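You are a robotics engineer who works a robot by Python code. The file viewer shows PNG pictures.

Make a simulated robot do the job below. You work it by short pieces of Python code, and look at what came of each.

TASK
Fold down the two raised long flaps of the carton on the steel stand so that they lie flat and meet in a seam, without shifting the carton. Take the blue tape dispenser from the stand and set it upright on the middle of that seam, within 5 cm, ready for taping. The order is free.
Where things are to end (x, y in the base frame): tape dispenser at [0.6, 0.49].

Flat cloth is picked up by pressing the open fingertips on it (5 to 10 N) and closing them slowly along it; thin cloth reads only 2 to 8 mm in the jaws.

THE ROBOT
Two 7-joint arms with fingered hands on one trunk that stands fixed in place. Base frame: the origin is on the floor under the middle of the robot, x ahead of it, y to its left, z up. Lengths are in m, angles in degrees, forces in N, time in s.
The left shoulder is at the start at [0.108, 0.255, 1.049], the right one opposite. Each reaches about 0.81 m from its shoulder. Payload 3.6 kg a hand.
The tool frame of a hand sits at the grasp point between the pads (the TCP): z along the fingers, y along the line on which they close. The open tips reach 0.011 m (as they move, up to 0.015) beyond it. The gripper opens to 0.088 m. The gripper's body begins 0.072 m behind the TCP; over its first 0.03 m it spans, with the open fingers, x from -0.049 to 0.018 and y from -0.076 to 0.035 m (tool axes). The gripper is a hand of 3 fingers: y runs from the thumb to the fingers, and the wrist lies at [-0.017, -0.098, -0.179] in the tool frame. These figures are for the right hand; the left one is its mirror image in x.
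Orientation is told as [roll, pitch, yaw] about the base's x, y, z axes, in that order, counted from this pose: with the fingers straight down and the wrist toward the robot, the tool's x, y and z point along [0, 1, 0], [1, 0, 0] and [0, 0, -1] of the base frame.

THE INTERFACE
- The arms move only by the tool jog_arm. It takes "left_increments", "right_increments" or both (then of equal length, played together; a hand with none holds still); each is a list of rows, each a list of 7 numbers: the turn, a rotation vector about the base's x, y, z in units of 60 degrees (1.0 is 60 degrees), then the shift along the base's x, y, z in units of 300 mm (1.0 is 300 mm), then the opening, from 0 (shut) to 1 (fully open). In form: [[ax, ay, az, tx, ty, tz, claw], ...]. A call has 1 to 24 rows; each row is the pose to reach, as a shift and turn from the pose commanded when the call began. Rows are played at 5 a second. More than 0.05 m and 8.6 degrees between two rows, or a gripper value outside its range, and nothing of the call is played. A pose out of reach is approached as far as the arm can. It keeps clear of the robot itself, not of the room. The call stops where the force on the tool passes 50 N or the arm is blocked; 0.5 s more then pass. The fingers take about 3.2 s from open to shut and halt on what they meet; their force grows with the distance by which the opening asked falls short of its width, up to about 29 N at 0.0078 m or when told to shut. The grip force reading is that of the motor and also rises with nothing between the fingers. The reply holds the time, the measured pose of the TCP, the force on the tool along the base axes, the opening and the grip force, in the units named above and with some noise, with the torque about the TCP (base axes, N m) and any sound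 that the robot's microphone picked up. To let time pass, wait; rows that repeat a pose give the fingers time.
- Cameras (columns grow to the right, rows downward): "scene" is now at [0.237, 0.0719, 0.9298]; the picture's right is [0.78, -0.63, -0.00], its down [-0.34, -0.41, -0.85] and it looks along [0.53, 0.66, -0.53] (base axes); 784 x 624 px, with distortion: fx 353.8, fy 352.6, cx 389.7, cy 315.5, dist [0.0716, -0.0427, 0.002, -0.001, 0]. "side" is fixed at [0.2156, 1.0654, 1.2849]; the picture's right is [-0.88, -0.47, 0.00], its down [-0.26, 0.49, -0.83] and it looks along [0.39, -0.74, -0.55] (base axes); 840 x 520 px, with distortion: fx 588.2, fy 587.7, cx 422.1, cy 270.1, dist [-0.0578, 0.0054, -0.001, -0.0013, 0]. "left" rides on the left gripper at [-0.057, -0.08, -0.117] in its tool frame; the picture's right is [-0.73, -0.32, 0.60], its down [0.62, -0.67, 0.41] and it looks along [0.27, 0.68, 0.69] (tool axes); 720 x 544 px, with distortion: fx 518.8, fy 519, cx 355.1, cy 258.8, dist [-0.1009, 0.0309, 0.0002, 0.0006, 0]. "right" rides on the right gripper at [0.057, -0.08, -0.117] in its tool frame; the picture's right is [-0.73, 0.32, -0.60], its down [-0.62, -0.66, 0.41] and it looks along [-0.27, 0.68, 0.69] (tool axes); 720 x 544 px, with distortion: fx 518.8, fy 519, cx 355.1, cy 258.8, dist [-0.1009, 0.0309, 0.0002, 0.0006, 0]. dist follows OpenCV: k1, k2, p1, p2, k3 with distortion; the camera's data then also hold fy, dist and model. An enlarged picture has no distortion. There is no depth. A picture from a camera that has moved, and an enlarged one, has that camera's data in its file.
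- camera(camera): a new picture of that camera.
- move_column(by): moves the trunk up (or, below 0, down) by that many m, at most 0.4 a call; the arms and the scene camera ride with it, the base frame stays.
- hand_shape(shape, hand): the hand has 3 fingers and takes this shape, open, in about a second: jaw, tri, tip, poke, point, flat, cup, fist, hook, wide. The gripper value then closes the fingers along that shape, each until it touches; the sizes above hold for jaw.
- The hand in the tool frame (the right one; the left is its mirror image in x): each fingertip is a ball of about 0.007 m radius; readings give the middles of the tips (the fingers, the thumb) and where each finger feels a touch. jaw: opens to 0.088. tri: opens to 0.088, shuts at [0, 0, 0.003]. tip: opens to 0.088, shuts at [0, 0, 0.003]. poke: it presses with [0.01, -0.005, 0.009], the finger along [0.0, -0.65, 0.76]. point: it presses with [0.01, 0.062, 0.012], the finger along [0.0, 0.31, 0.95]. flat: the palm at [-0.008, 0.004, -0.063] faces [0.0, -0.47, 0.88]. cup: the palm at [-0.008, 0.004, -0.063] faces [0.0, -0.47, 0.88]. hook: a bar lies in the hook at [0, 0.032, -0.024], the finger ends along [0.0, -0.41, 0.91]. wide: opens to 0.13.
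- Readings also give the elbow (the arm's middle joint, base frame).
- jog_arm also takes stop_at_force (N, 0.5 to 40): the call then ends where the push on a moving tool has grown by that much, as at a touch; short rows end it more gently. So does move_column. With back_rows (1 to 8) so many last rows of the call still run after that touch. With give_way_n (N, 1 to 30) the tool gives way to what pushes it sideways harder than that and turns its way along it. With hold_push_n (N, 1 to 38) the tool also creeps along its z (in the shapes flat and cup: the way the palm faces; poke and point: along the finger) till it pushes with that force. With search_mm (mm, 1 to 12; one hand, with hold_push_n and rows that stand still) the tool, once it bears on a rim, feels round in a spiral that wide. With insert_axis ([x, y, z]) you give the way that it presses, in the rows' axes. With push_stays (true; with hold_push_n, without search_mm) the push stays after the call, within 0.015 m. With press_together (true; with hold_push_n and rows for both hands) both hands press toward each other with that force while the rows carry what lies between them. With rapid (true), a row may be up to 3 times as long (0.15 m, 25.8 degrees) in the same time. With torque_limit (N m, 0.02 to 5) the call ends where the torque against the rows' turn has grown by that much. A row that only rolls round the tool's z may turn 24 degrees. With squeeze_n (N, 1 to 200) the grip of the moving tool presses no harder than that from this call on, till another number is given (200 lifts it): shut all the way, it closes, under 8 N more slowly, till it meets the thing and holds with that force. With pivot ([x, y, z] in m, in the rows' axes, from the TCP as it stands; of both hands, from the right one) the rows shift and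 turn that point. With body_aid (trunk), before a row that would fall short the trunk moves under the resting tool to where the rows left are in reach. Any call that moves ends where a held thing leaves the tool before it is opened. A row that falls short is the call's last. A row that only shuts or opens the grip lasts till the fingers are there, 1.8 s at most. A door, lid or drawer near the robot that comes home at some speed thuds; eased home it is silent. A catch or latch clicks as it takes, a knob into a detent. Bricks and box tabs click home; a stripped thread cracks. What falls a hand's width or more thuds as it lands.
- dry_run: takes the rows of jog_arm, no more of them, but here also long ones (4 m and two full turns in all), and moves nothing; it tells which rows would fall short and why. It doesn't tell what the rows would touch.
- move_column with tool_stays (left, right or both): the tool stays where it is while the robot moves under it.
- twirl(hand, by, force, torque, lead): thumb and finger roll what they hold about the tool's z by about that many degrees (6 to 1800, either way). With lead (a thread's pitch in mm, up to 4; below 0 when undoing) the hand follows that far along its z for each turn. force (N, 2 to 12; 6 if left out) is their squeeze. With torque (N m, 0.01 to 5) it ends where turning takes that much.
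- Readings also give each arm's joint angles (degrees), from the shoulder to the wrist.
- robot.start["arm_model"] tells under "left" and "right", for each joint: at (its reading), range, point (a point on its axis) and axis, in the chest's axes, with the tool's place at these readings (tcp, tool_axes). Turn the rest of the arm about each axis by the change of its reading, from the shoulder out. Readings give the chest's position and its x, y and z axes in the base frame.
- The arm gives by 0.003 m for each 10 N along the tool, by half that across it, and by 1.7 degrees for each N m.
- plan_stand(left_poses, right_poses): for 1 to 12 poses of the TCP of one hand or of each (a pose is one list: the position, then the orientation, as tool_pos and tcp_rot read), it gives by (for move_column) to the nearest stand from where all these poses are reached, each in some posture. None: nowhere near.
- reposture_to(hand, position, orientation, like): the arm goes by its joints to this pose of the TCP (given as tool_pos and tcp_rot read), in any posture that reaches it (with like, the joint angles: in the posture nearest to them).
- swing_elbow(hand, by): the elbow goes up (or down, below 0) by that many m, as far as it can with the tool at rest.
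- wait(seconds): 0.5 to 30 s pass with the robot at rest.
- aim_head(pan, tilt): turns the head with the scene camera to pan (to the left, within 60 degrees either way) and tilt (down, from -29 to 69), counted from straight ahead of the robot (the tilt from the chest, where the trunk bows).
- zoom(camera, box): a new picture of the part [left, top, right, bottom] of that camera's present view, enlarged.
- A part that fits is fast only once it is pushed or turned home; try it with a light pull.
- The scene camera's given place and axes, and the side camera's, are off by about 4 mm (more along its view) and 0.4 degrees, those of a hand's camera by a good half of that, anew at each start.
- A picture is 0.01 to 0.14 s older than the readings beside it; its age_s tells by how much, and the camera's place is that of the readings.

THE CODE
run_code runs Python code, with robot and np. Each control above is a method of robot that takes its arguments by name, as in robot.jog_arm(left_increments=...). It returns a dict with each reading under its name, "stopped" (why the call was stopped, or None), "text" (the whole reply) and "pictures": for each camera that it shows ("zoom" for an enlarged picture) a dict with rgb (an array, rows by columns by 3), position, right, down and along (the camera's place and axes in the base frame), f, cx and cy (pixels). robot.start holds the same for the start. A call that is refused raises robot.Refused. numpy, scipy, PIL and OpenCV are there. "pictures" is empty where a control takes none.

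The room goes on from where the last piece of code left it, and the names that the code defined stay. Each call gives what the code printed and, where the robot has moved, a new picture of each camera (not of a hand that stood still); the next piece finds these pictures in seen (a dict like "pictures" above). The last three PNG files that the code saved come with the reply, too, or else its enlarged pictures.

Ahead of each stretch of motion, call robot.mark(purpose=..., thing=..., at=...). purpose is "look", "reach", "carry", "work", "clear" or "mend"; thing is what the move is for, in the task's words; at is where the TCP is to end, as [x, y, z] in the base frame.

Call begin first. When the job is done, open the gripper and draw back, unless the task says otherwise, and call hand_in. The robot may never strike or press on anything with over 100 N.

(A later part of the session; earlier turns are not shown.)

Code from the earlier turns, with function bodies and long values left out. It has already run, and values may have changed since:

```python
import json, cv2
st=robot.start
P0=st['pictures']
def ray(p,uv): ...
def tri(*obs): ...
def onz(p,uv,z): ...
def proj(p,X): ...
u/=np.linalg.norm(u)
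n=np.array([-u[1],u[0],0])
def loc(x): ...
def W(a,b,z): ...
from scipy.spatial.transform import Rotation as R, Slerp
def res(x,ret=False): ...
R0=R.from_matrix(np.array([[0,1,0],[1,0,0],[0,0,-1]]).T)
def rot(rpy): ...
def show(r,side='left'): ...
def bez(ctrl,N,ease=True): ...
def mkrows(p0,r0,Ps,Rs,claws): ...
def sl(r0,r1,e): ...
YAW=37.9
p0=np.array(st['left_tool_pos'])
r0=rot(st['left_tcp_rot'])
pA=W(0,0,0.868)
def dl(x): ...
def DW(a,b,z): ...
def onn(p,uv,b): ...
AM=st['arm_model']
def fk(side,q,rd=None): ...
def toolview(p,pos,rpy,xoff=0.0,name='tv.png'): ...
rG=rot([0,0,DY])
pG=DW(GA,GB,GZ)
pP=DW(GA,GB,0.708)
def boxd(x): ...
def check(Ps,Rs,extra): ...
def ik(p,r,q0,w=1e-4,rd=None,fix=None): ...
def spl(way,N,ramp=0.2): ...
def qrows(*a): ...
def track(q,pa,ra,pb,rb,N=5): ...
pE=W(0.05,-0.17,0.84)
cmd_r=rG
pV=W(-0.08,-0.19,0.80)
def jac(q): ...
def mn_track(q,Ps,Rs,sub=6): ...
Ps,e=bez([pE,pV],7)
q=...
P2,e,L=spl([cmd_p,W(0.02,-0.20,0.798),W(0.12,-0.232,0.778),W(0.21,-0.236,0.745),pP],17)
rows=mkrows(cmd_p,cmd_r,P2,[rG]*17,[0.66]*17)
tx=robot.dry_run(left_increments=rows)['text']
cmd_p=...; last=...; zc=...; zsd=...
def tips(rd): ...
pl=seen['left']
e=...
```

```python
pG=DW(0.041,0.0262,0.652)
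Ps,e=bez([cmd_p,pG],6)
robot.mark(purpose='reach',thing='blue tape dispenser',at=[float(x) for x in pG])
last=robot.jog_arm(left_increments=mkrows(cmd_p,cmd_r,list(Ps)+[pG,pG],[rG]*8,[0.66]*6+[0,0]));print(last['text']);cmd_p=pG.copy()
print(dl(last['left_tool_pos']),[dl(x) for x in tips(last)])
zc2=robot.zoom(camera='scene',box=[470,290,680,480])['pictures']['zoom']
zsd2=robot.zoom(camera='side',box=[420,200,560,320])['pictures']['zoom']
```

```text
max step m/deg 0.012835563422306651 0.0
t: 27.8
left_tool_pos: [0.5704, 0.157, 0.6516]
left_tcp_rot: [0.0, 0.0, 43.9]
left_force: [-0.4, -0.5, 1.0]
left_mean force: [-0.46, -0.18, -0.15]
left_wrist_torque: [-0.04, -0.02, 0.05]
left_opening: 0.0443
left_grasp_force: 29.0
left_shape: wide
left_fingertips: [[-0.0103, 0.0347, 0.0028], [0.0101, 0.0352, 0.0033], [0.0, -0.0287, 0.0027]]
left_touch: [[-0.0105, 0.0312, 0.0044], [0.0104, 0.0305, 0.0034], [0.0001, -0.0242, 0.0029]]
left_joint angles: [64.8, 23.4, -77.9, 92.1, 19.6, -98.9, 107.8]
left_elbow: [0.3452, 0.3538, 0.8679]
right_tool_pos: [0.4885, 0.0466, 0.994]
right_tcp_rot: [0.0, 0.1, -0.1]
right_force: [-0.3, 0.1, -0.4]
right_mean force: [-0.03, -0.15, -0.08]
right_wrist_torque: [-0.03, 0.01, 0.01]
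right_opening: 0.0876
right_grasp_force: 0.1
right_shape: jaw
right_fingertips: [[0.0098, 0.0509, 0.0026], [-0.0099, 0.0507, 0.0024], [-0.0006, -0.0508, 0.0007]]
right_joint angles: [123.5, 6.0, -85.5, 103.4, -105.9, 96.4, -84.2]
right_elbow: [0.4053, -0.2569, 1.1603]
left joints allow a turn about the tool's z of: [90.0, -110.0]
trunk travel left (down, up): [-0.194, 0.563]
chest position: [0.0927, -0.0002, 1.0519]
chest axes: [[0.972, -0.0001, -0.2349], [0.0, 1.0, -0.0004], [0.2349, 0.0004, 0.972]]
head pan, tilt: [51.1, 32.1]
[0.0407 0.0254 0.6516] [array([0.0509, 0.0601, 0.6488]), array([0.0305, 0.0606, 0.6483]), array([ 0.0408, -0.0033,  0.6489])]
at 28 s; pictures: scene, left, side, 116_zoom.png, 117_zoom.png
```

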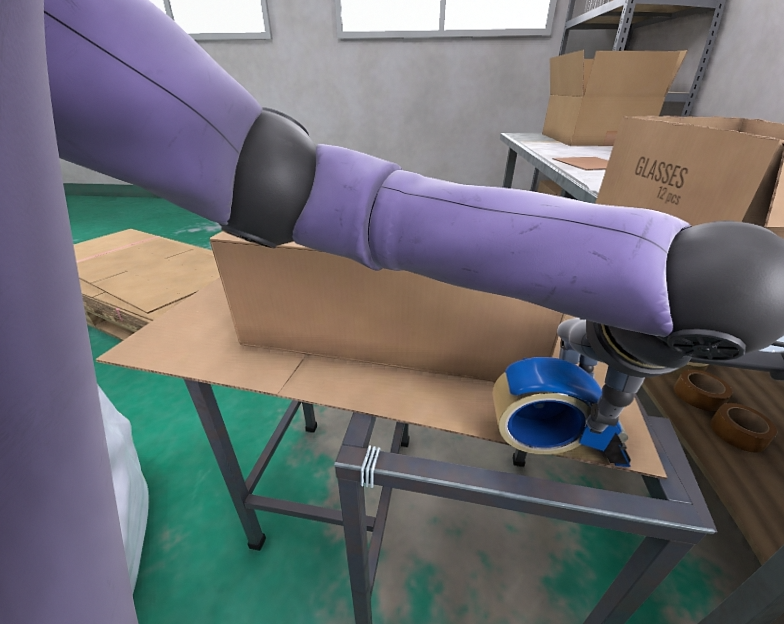

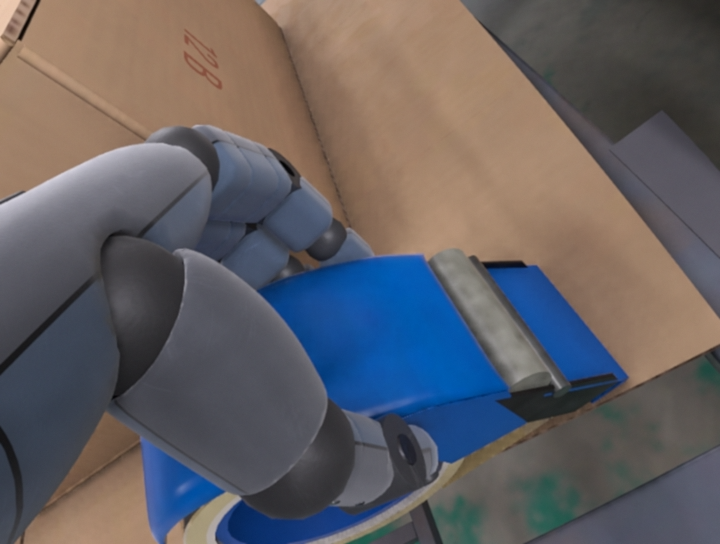

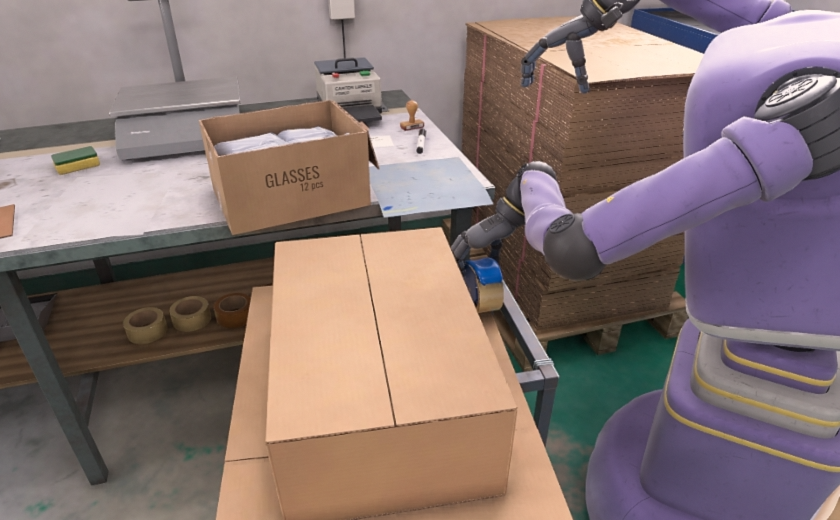

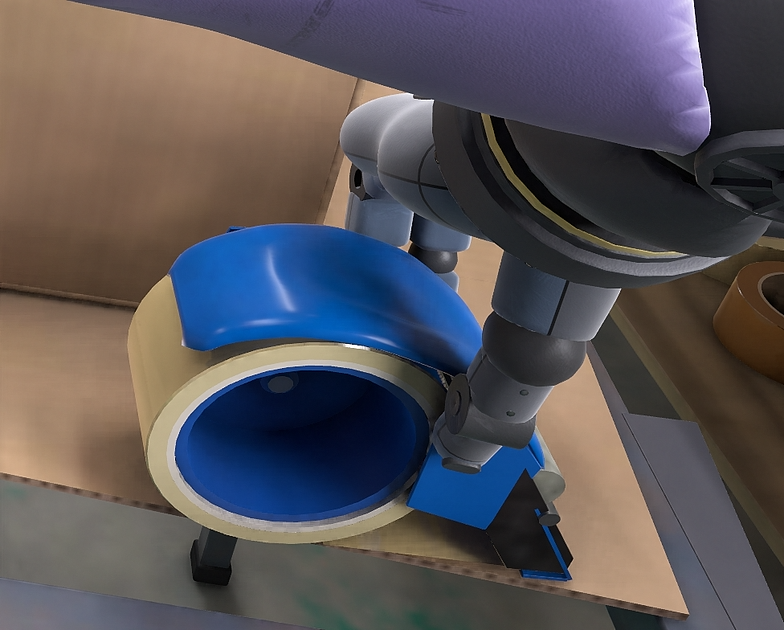

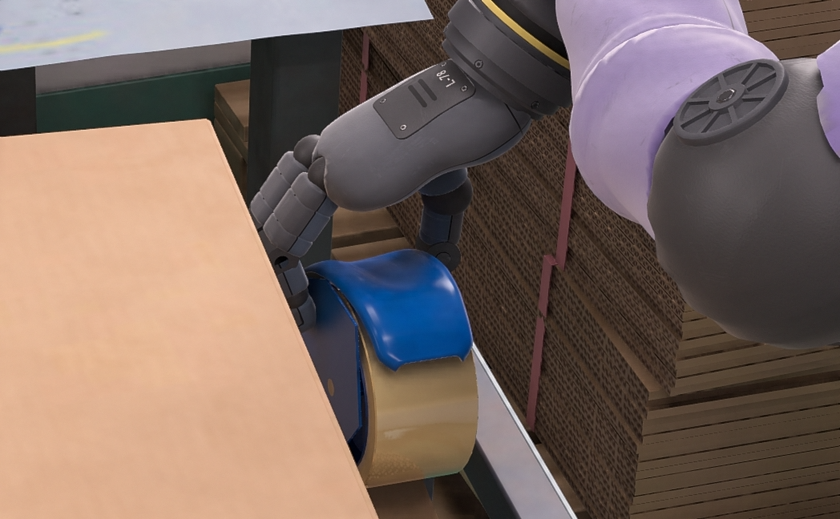

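```python
gl=seen['left']
pT=W(0.024,-0.002,0.826);rT=rot([0,0,YAW])
pL=W(0.235,-0.228,0.70)
robot.mark(purpose='carry',thing='blue tape dispenser',at=[float(x) for x in pT])
Ps,e=bez([cmd_p,cmd_p+[0,0,0.03],pL],5)
last=robot.jog_arm(left_increments=mkrows(cmd_p,cmd_r,Ps,[rG]*5,[0]*5));show(last);print(last.get('left_touch'));cmd_p=pL.copy()
pH=W(0.024,-0.002,0.845)
P2,e,L=spl([cmd_p,W(0.16,-0.226,0.79),W(0.105,-0.19,0.862),W(0.05,-0.075,0.875),pH],18,ramp=0.25)
R2=sl(rG,rT,(e-0.1)/0.7)
rowsC=mkrows(cmd_p,cmd_r,P2,R2,[0]*18)
check(P2,R2,[[0.02,0.05,0.011],[-0.02,0.05,0.011],[0.088,0.03,0.02],[0.041,0.03,0.068],[0.075,0.03,0.055],[-0.055,0.03,0.068],[0.041,0.03,0.04]])
print(robot.dry_run(left_increments=rowsC+qrows(cmd_p,cmd_r,[pT],[rT],[0]))['text'])
print(np.array(mn_track(last['left_joint angles'],[cmd_p]+list(P2),[rG]+R2))[::2].round(0))
```

```text
max step m/deg 0.014184168438129429 0.0
stopped None
t 29.1
left_tool_pos [0.5635, 0.1679, 0.6992]
left_tcp_rot [-0.1, 0.0, 43.8]
left_force [-0.9, 0.7, -2.7]
left_wrist_torque [-0.05, -0.06, -0.02]
left_opening 0.0441
left_grasp_force 28.9
left_fingertips [[-0.0103, 0.0347, 0.0028], [0.0101, 0.0352, 0.0033], [0.0, -0.0287, 0.0027]]
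left_joint angles [67.7, 27.0, -75.7, 100.4, 23.2, -105.0, 107.0]
left_elbow [0.3474, 0.3713, 0.8848]
[[-0.0097, 0.0315, 0.0041], [0.0102, 0.0312, 0.0035], [-0.0003, -0.0243, 0.0034]]
max step m/deg 0.029215028343423065 0.5712134251290977
[ 0.23   -0.2283  0.7057] wrist/cam to right hand [0.135 0.17 ] carton 0.031
[ 0.2206 -0.2288  0.7163] wrist/cam to right hand [0.129 0.16 ] carton 0.028
[ 0.2071 -0.2293  0.7319] wrist/cam to right hand [0.122 0.148] carton 0.028
[ 0.1896 -0.2293  0.7525] wrist/cam to right hand [0.119 0.134] carton 0.028
[ 0.1712 -0.2279  0.7752] wrist/cam to right hand [0.123 0.123] carton 0.027
[ 0.1538 -0.2245  0.7984] wrist/cam to right hand [0.134 0.119] carton 0.036
[ 0.1373 -0.2181  0.8217] wrist/cam to right hand [0.146 0.121] carton 0.035
[ 0.1212 -0.2074  0.8435] wrist/cam to right hand [0.145 0.132] carton 0.029
[ 0.1055 -0.1907  0.8615] wrist/cam to right hand [0.155 0.149] carton 0.035
[ 0.091  -0.1683  0.8731] wrist/cam to right hand [0.175 0.17 ] carton 0.045
[ 0.0779 -0.1428  0.8789] wrist/cam to right hand [0.201 0.193] carton 0.051
[ 0.0662 -0.1162  0.8802] wrist/cam to right hand [0.228 0.218] carton 0.052
[ 0.0554 -0.0891  0.8778] wrist/cam to right hand [0.257 0.242] carton 0.05
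[ 0.0453 -0.0624  0.8716] wrist/cam to right hand [0.285 0.267] carton 0.044
[ 0.0367 -0.0383  0.8627] wrist/cam to right hand [0.311 0.289] carton 0.035
[ 0.0304 -0.0205  0.8544] wrist/cam to right hand [0.331 0.307] carton 0.026
[ 0.0262 -0.0085  0.8483] wrist/cam to right hand [0.345 0.319] carton 0.02
[ 0.024 -0.002  0.845] wrist/cam to right hand [0.352 0.325] carton 0.017
every row is in reach
left fingertips at the last pose, as now bent (base frame): [[0.645, 0.485, 0.823], [0.633, 0.501, 0.823], [0.588, 0.454, 0.823]]
[[  68.   28.  -75.  102.   24. -106.  107.]
 [  69.   32.  -74.  109.   26. -110.  107.]
 [  70.   39.  -70.  120.   31. -114.  105.]
 [  73.   46.  -65.  127.   37. -116.  102.]
 [  76.   54.  -59.  129.   43. -114.   96.]
 [  77.   61.  -56.  124.   46. -106.   86.]
 [  76.   65.  -55.  115.   47.  -97.   77.]
 [  75.   66.  -56.  105.   46.  -88.   70.]
 [  75.   66.  -56.   98.   46.  -83.   65.]]
at 29 s; pictures: scene, left, side
```

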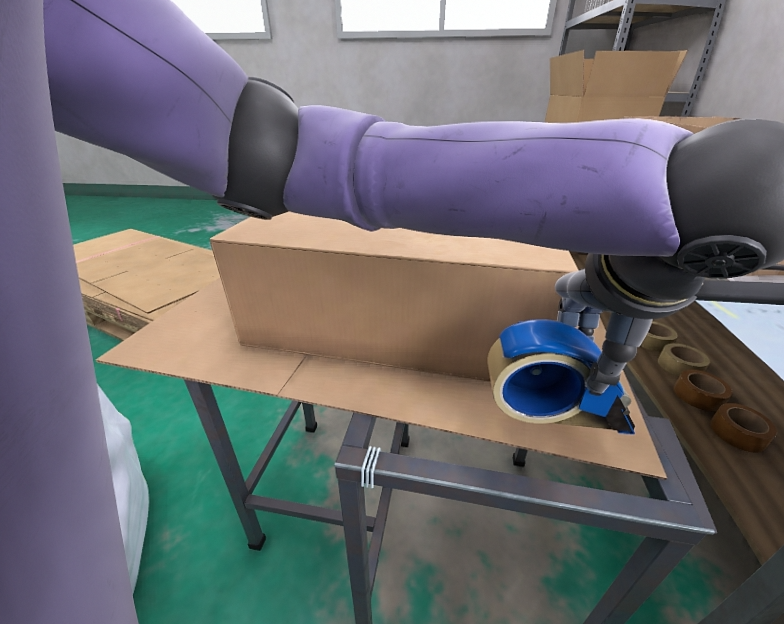

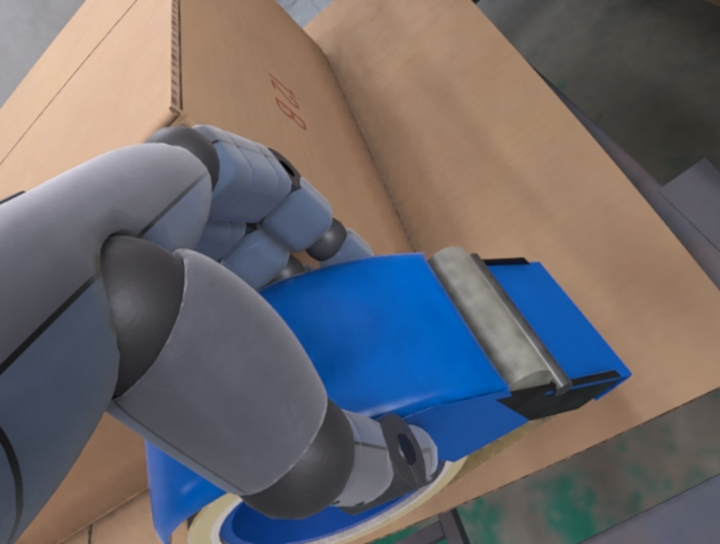

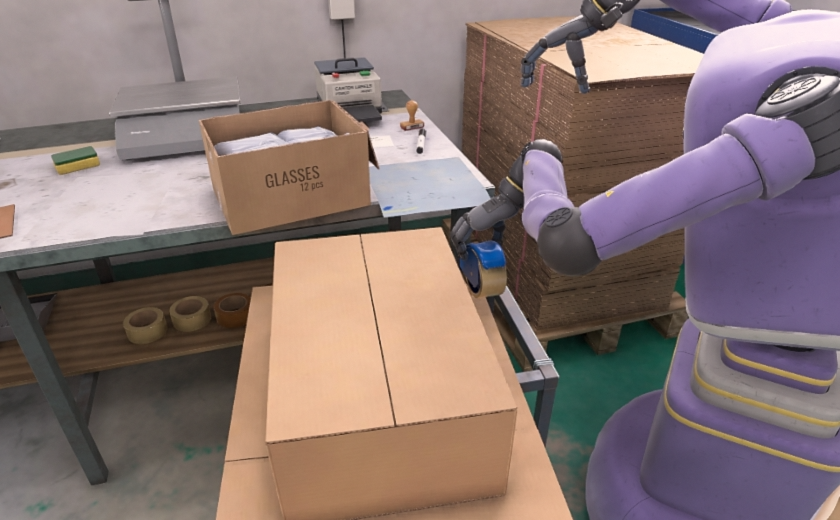

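```python
pH=W(0.024,-0.002,0.848)
P2,e,L=spl([cmd_p,W(0.16,-0.226,0.79),W(0.105,-0.19,0.864),W(0.05,-0.075,0.877),pH],18,ramp=0.25)
rowsC=mkrows(cmd_p,cmd_r,P2,sl(rG,rT,(e-0.1)/0.7),[0]*18)
robot.mark(purpose='carry',thing='blue tape dispenser',at=[float(x) for x in pT])
last=robot.jog_arm(left_increments=rowsC);show(last);print(last.get('left_touch'),last.get('heard'));cmd_p=pH.copy();cmd_r=rT
zc3=robot.zoom(camera='scene',box=[320,110,490,250])['pictures']['zoom']
zs3=robot.zoom(camera='side',box=[290,200,460,340])['pictures']['zoom']
```

```text
max step m/deg 0.02929348174170874 0.5712134251290977
stopped None
t 33.8
left_tool_pos [0.6099, 0.4708, 0.8468]
left_tcp_rot [-0.1, 0.2, 37.8]
left_force [0.1, -1.2, -2.8]
left_wrist_torque [-0.04, -0.03, 0.0]
left_opening 0.0436
left_grasp_force 29.4
left_fingertips [[-0.0103, 0.0347, 0.0028], [0.0101, 0.0352, 0.0033], [0.0, -0.0287, 0.0027]]
left_joint angles [86.7, 67.4, -71.5, 96.4, 50.0, -78.6, 68.1]
left_elbow [0.2508, 0.5316, 1.0156]
[[-0.01, 0.0313, 0.0035], [0.0102, 0.0316, 0.003], [-0.0005, -0.0234, 0.0023]] None
at 34 s; pictures: scene, left, side, 123_zoom.png, 124_zoom.png
```

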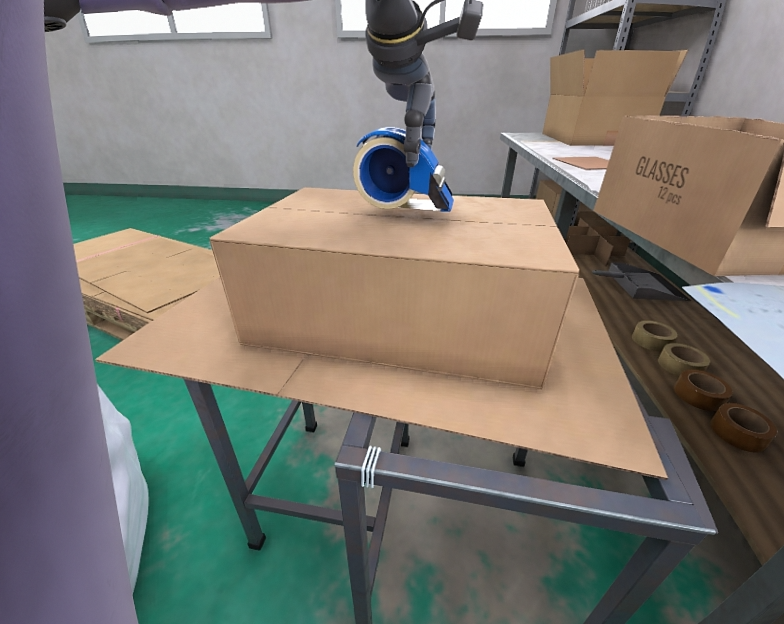

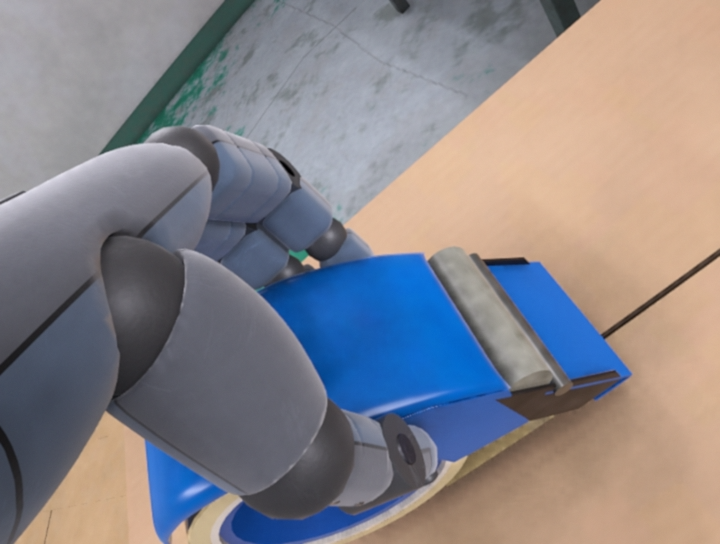

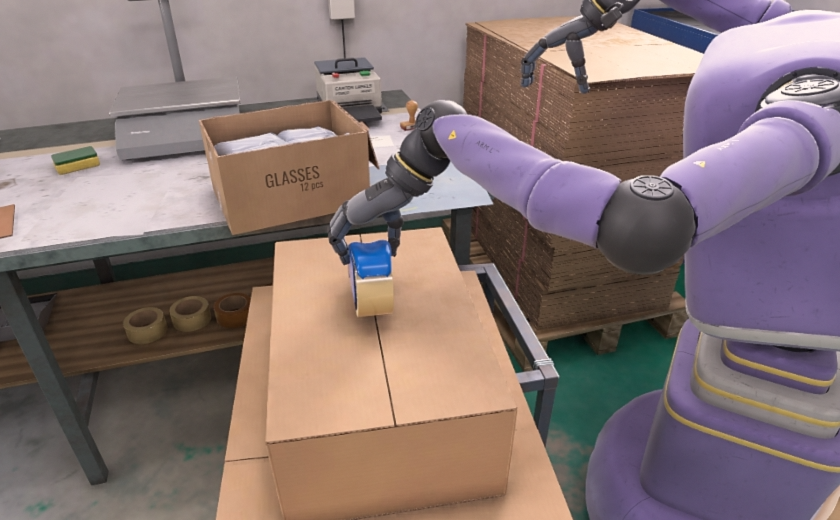

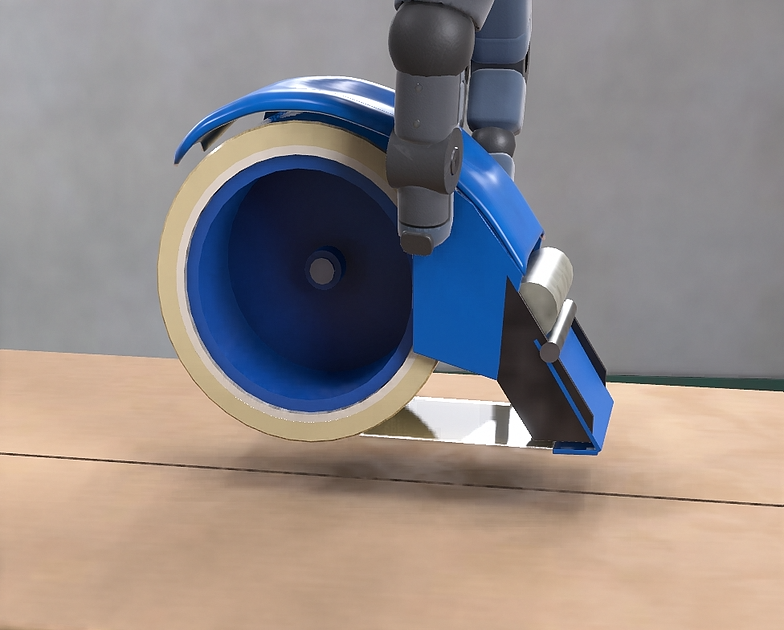

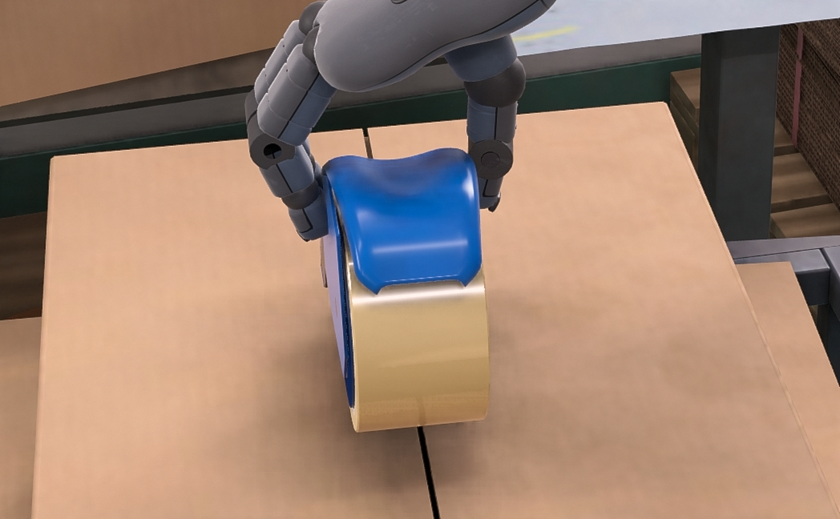

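```python
rT2=R.from_rotvec(n*np.radians(1.5))*rT
zz=[0.844,0.840,0.836,0.833,0.831,0.8295,0.828,0.827,0.826,0.825,0.824,0.823]
robot.mark(purpose='carry',thing='blue tape dispenser',at=[float(x) for x in W(0.024,0,0.826)])
k=np.minimum(1,np.arange(1,13)/4)
last=robot.jog_arm(left_increments=mkrows(cmd_p,cmd_r,[W(0.024,-0.002+0.002*a,z) for z,a in zip(zz,k)],sl(rT,rT2,k),[0]*12),stop_at_force=3.5);print(last['text'])
zc3=robot.zoom(camera='scene',box=[320,110,490,250])['pictures']['zoom']
```

```text
max step m/deg 0.004031128874149281 0.3750000000000003
t: 36.1
left_tool_pos: [0.613, 0.4738, 0.8298]
left_tcp_rot: [1.6, 0.4, 37.7]
left_force: [-0.7, -0.3, -1.5]
left_wrist_torque: [-0.05, 0.07, -0.01]
left_opening: 0.0436
left_grasp_force: 29.5
left_shape: wide
left_fingertips: [[-0.0103, 0.0347, 0.0028], [0.0101, 0.0352, 0.0033], [0.0, -0.0287, 0.0027]]
left_touch: [[-0.0096, 0.0316, 0.0042], [0.0106, 0.0311, 0.0032], [0.0, -0.0239, 0.0027]]
left_joint angles: [85.2, 66.0, -72.3, 94.6, 48.4, -77.8, 67.9]
left_elbow: [0.2534, 0.5291, 1.0077]
right_tool_pos: [0.4895, 0.0478, 0.9958]
right_tcp_rot: [0.0, 0.1, -0.1]
right_force: [0.4, 0.1, -0.6]
right_wrist_torque: [-0.01, -0.01, -0.05]
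right_opening: 0.0876
right_grasp_force: 0.1
right_shape: jaw
right_fingertips: [[0.0098, 0.0509, 0.0026], [-0.0099, 0.0507, 0.0024], [-0.0006, -0.0508, 0.0007]]
right_joint angles: [123.5, 6.1, -85.5, 103.4, -105.9, 96.4, -84.2]
right_elbow: [0.4022, -0.2609, 1.1584]
left joints allow a turn about the tool's z of: [120.0, -110.0]
trunk travel left (down, up): [-0.194, 0.563]
chest position: [0.094, 0.0026, 1.0521]
chest axes: [[0.972, -0.0004, -0.2349], [0.0, 1.0, -0.0015], [0.2349, 0.0015, 0.972]]
head pan, tilt: [51.1, 32.1]
stopped in row 9 (left hand): the force on the tool changed by as much as was asked; the commanded pose now lies on the row's line, as far along as the tool got
at 36 s; pictures: scene, left, side, 127_zoom.png
```

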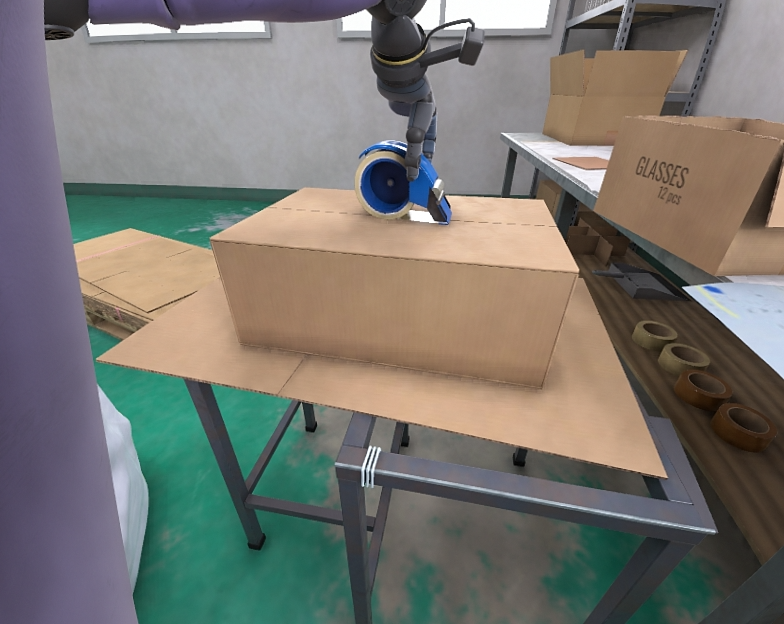

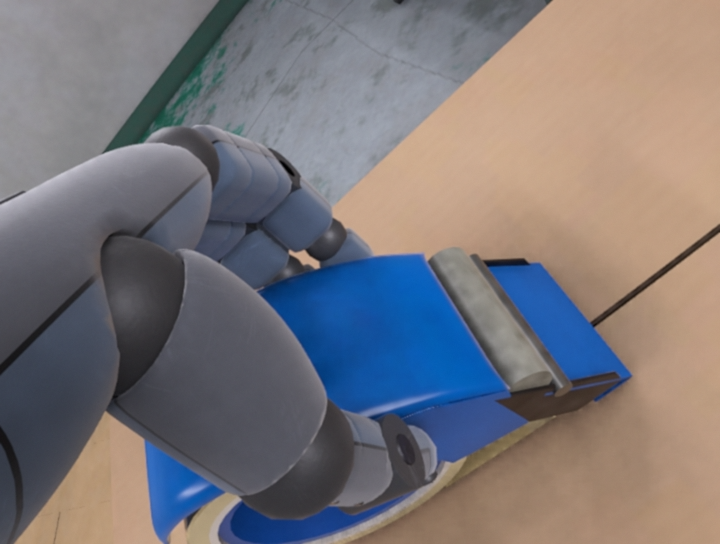

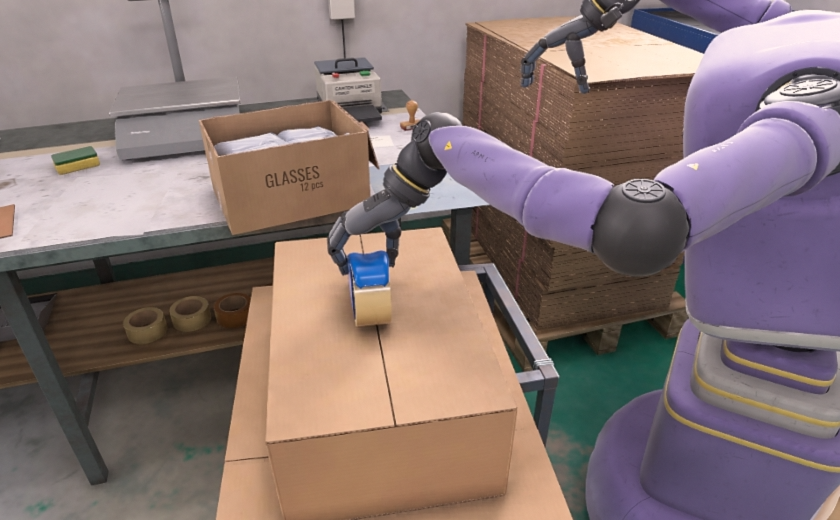

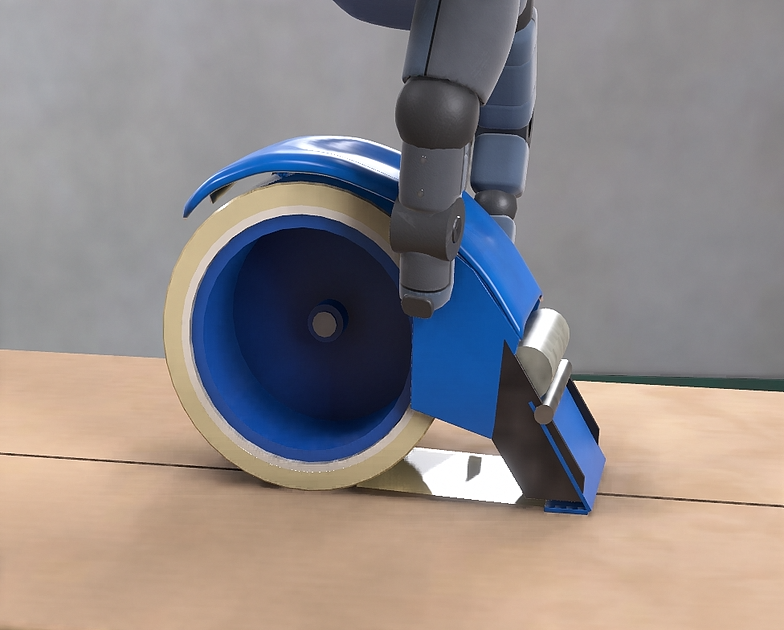

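```python
cmd_p=np.array(last['left_tool_pos']);cmd_r=rT2
pD=cmd_p-[0,0,0.001];pF=W(0.0,-0.11,0.97)
robot.mark(purpose='clear',thing='blue tape dispenser',at=[float(x) for x in pF])
last=robot.jog_arm(left_increments=mkrows(cmd_p,cmd_r,[pD,pD],[cmd_r]*2,[0,0.68]));show(last);print(last.get('left_touch'),last.get('heard'));cmd_p=pD
if last['left_opening']>0.074 and not last.get('left_touch'):
    Ps,e=bez([cmd_p,cmd_p+[0,0,0.08],cmd_p+[0,0,0.13],pF],10)
    last=robot.jog_arm(left_increments=mkrows(cmd_p,cmd_r,Ps,[cmd_r]*10,[0.68]*10));print(last['text']);cmd_p=pF
zc4=robot.zoom(camera='scene',box=[320,110,490,250])['pictures']['zoom']
zs4=robot.zoom(camera='side',box=[290,200,460,340])['pictures']['zoom']
za4=robot.zoom(camera='side',box=[250,350,530,480])['pictures']['zoom']
```

```text
max step m/deg 0.0010000000000000009 0.0
stopped None
t 37.5
left_tool_pos [0.6124, 0.4726, 0.8275]
left_tcp_rot [1.6, 0.2, 37.8]
left_force [0.8, 0.0, -0.6]
left_wrist_torque [0.01, 0.03, 0.01]
left_opening 0.0896
left_grasp_force 0.0
left_fingertips [[-0.0102, 0.0516, 0.0029], [0.0099, 0.0526, 0.0032], [0.0, -0.0518, 0.0008]]
left_joint angles [84.9, 66.1, -72.4, 94.9, 48.0, -77.6, 68.3]
left_elbow [0.2572, 0.526, 1.0104]
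None None
max step m/deg 0.029596249059680446 0.0
t: 39.9
left_tool_pos: [0.5111, 0.4247, 0.9711]
left_tcp_rot: [1.6, 0.1, 37.8]
left_force: [0.4, -0.3, 0.0]
left_wrist_torque: [0.0, 0.0, 0.02]
left_opening: 0.0813
left_grasp_force: 0.0
left_shape: wide
left_fingertips: [[-0.0102, 0.0516, 0.0029], [0.0099, 0.0526, 0.0032], [-0.001, -0.052, 0.0013]]
left_joint angles: [99.2, 75.0, -64.3, 120.2, 62.1, -103.1, 73.0]
left_elbow: [0.215, 0.5488, 1.0543]
right_tool_pos: [0.4895, 0.0477, 0.996]
right_tcp_rot: [0.0, 0.1, -0.1]
right_force: [-1.2, -0.4, -0.4]
right_wrist_torque: [-0.01, -0.01, 0.0]
right_opening: 0.0876
right_grasp_force: 0.0
right_shape: jaw
right_fingertips: [[0.0098, 0.0509, 0.0026], [-0.0099, 0.0507, 0.0024], [-0.0006, -0.0508, 0.0007]]
right_joint angles: [123.5, 6.1, -85.4, 103.4, -105.8, 96.4, -84.3]
right_elbow: [0.4022, -0.2609, 1.1584]
left joints allow a turn about the tool's z of: [220.0, -110.0]
trunk travel left (down, up): [-0.194, 0.563]
chest position: [0.0939, 0.0024, 1.0517]
chest axes: [[0.972, -0.0003, -0.2351], [0.0, 1.0, -0.0013], [0.2351, 0.0012, 0.972]]
head pan, tilt: [51.1, 32.1]
at 41 s; pictures: scene, left, side, 131_zoom.png, 132_zoom.png, 133_zoom.png
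```

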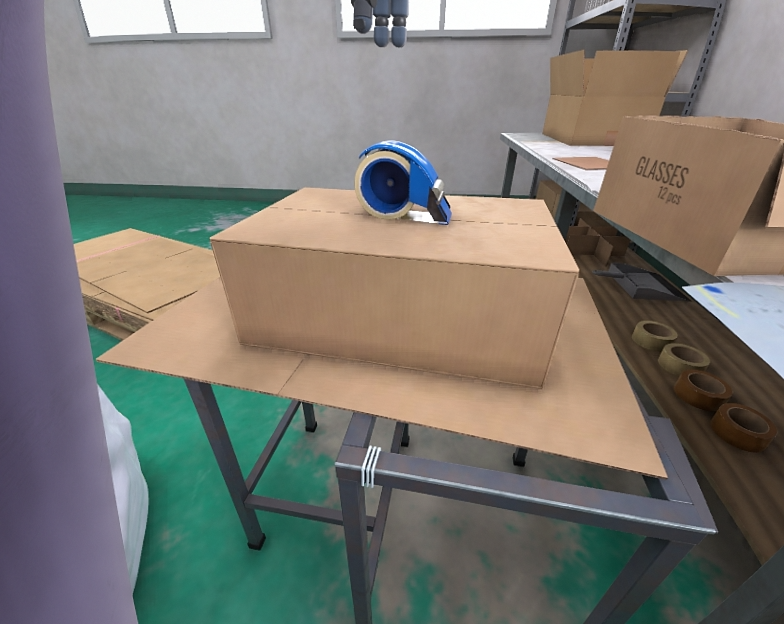

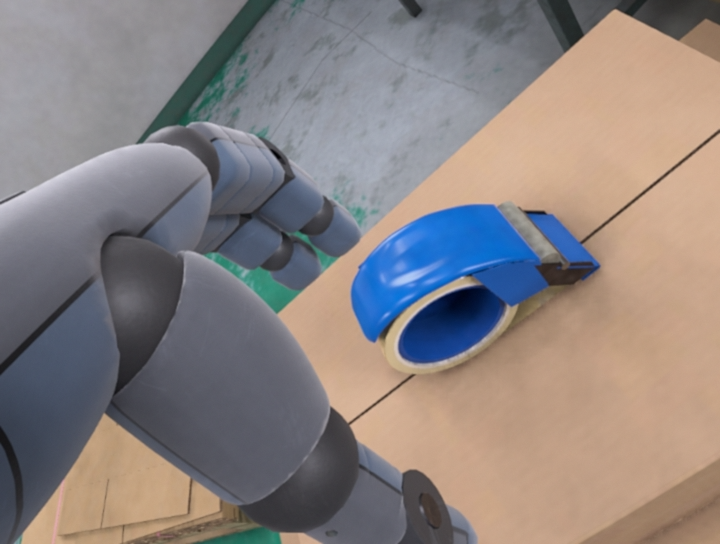

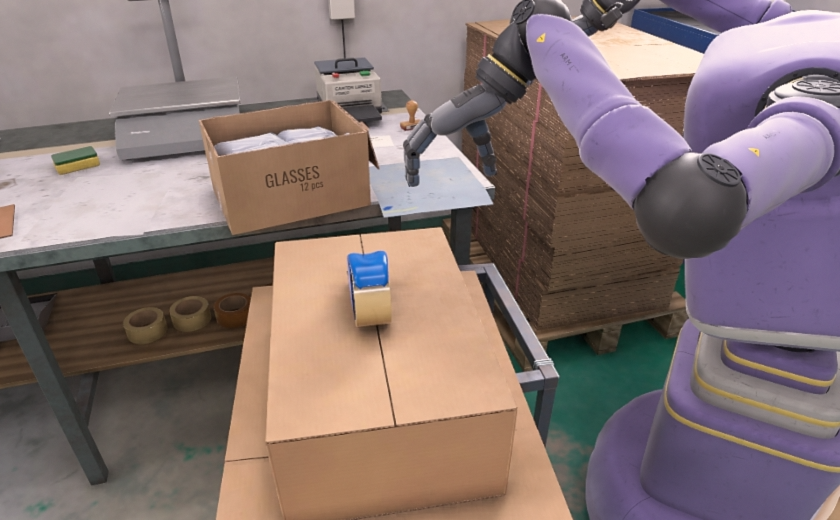

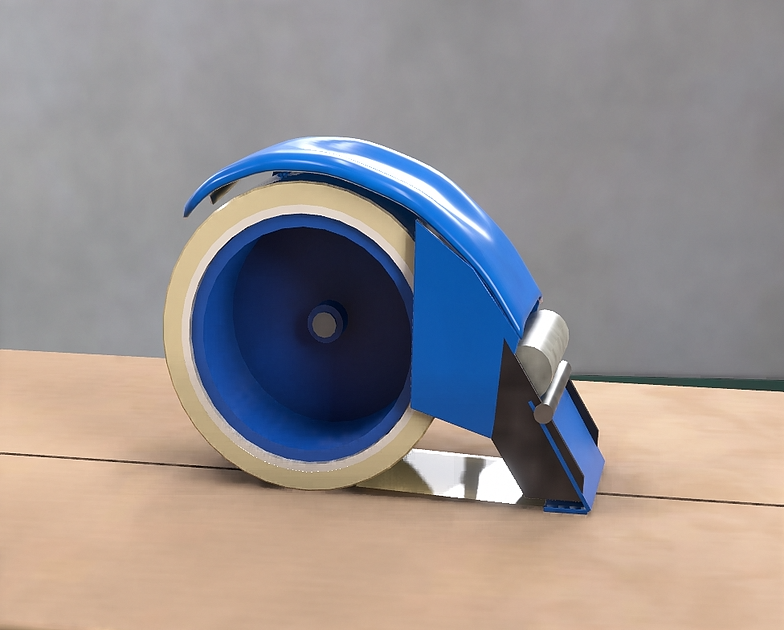

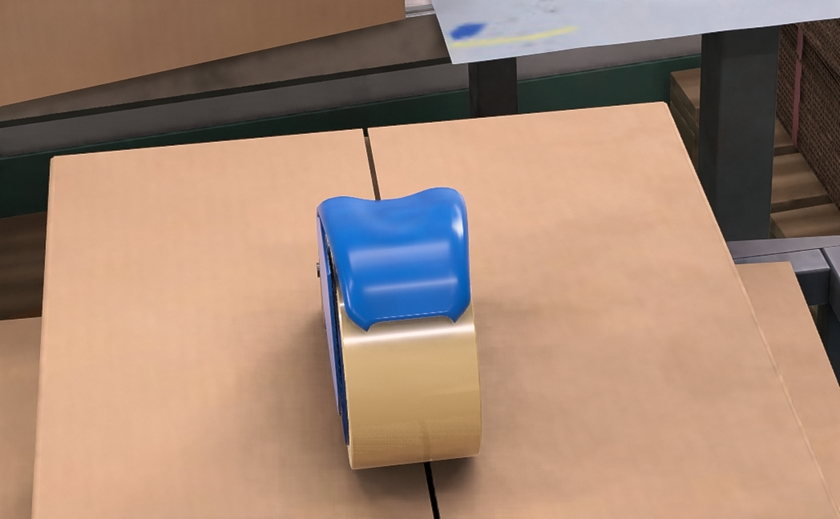

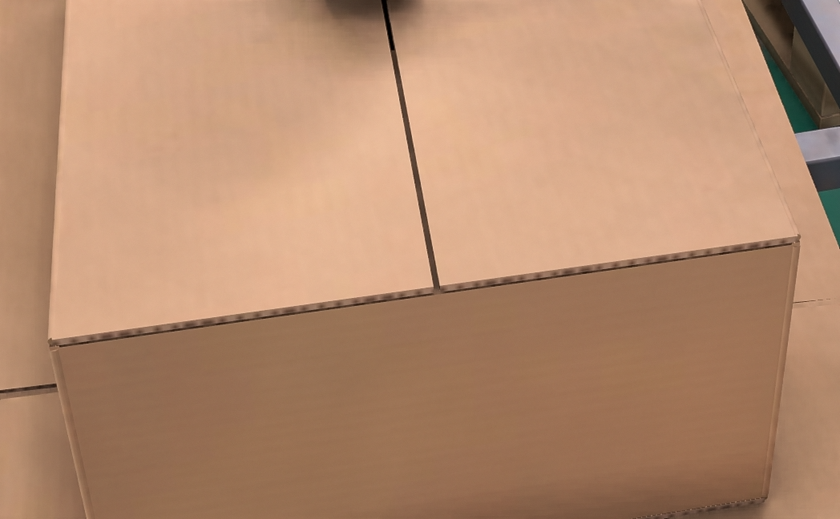

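```python
pl=seen['left']
b,eb=tri((zc4,(589,513)),(pl,(600,266)));h,eh=tri((zc4,(186,215)),(zs4,(455,323)))
print('blade near',loc(b),eb,'hood rear',loc(h),eh)
cen=b-0.071*u+0.027*n;print('centre',cen[:2],'off target',np.linalg.norm(cen[:2]-[0.6,0.49]))
g=lambda p:cv2.cvtColor(np.ascontiguousarray(p['rgb']),cv2.COLOR_RGB2GRAY).astype(np.float32)
for (x,y) in [(505,492),(275,480)]:
    t=g(P0['side'])[y-15:y+15,x-15:x+15];m=cv2.matchTemplate(g(seen['side'])[y-25:y+25,x-25:x+25],t,cv2.TM_CCOEFF_NORMED)
    print('carton shift px',np.array(cv2.minMaxLoc(m)[3])-10,round(float(m.max()),2))
```

```text
blade near [ 0.0767 -0.0255  0.7637] [0.4, 0.4] hood rear [-0.0607 -0.01    0.8444] [1.4, 1.4]
centre [0.60266612 0.48840302] off target 0.0031078219252359965
carton shift px [0 0] 0.99
carton shift px [0 0] 0.99
at 41 s; pictures: none, as the robot has not moved
```

Request:
hand_in()

```text
Handed in.
```

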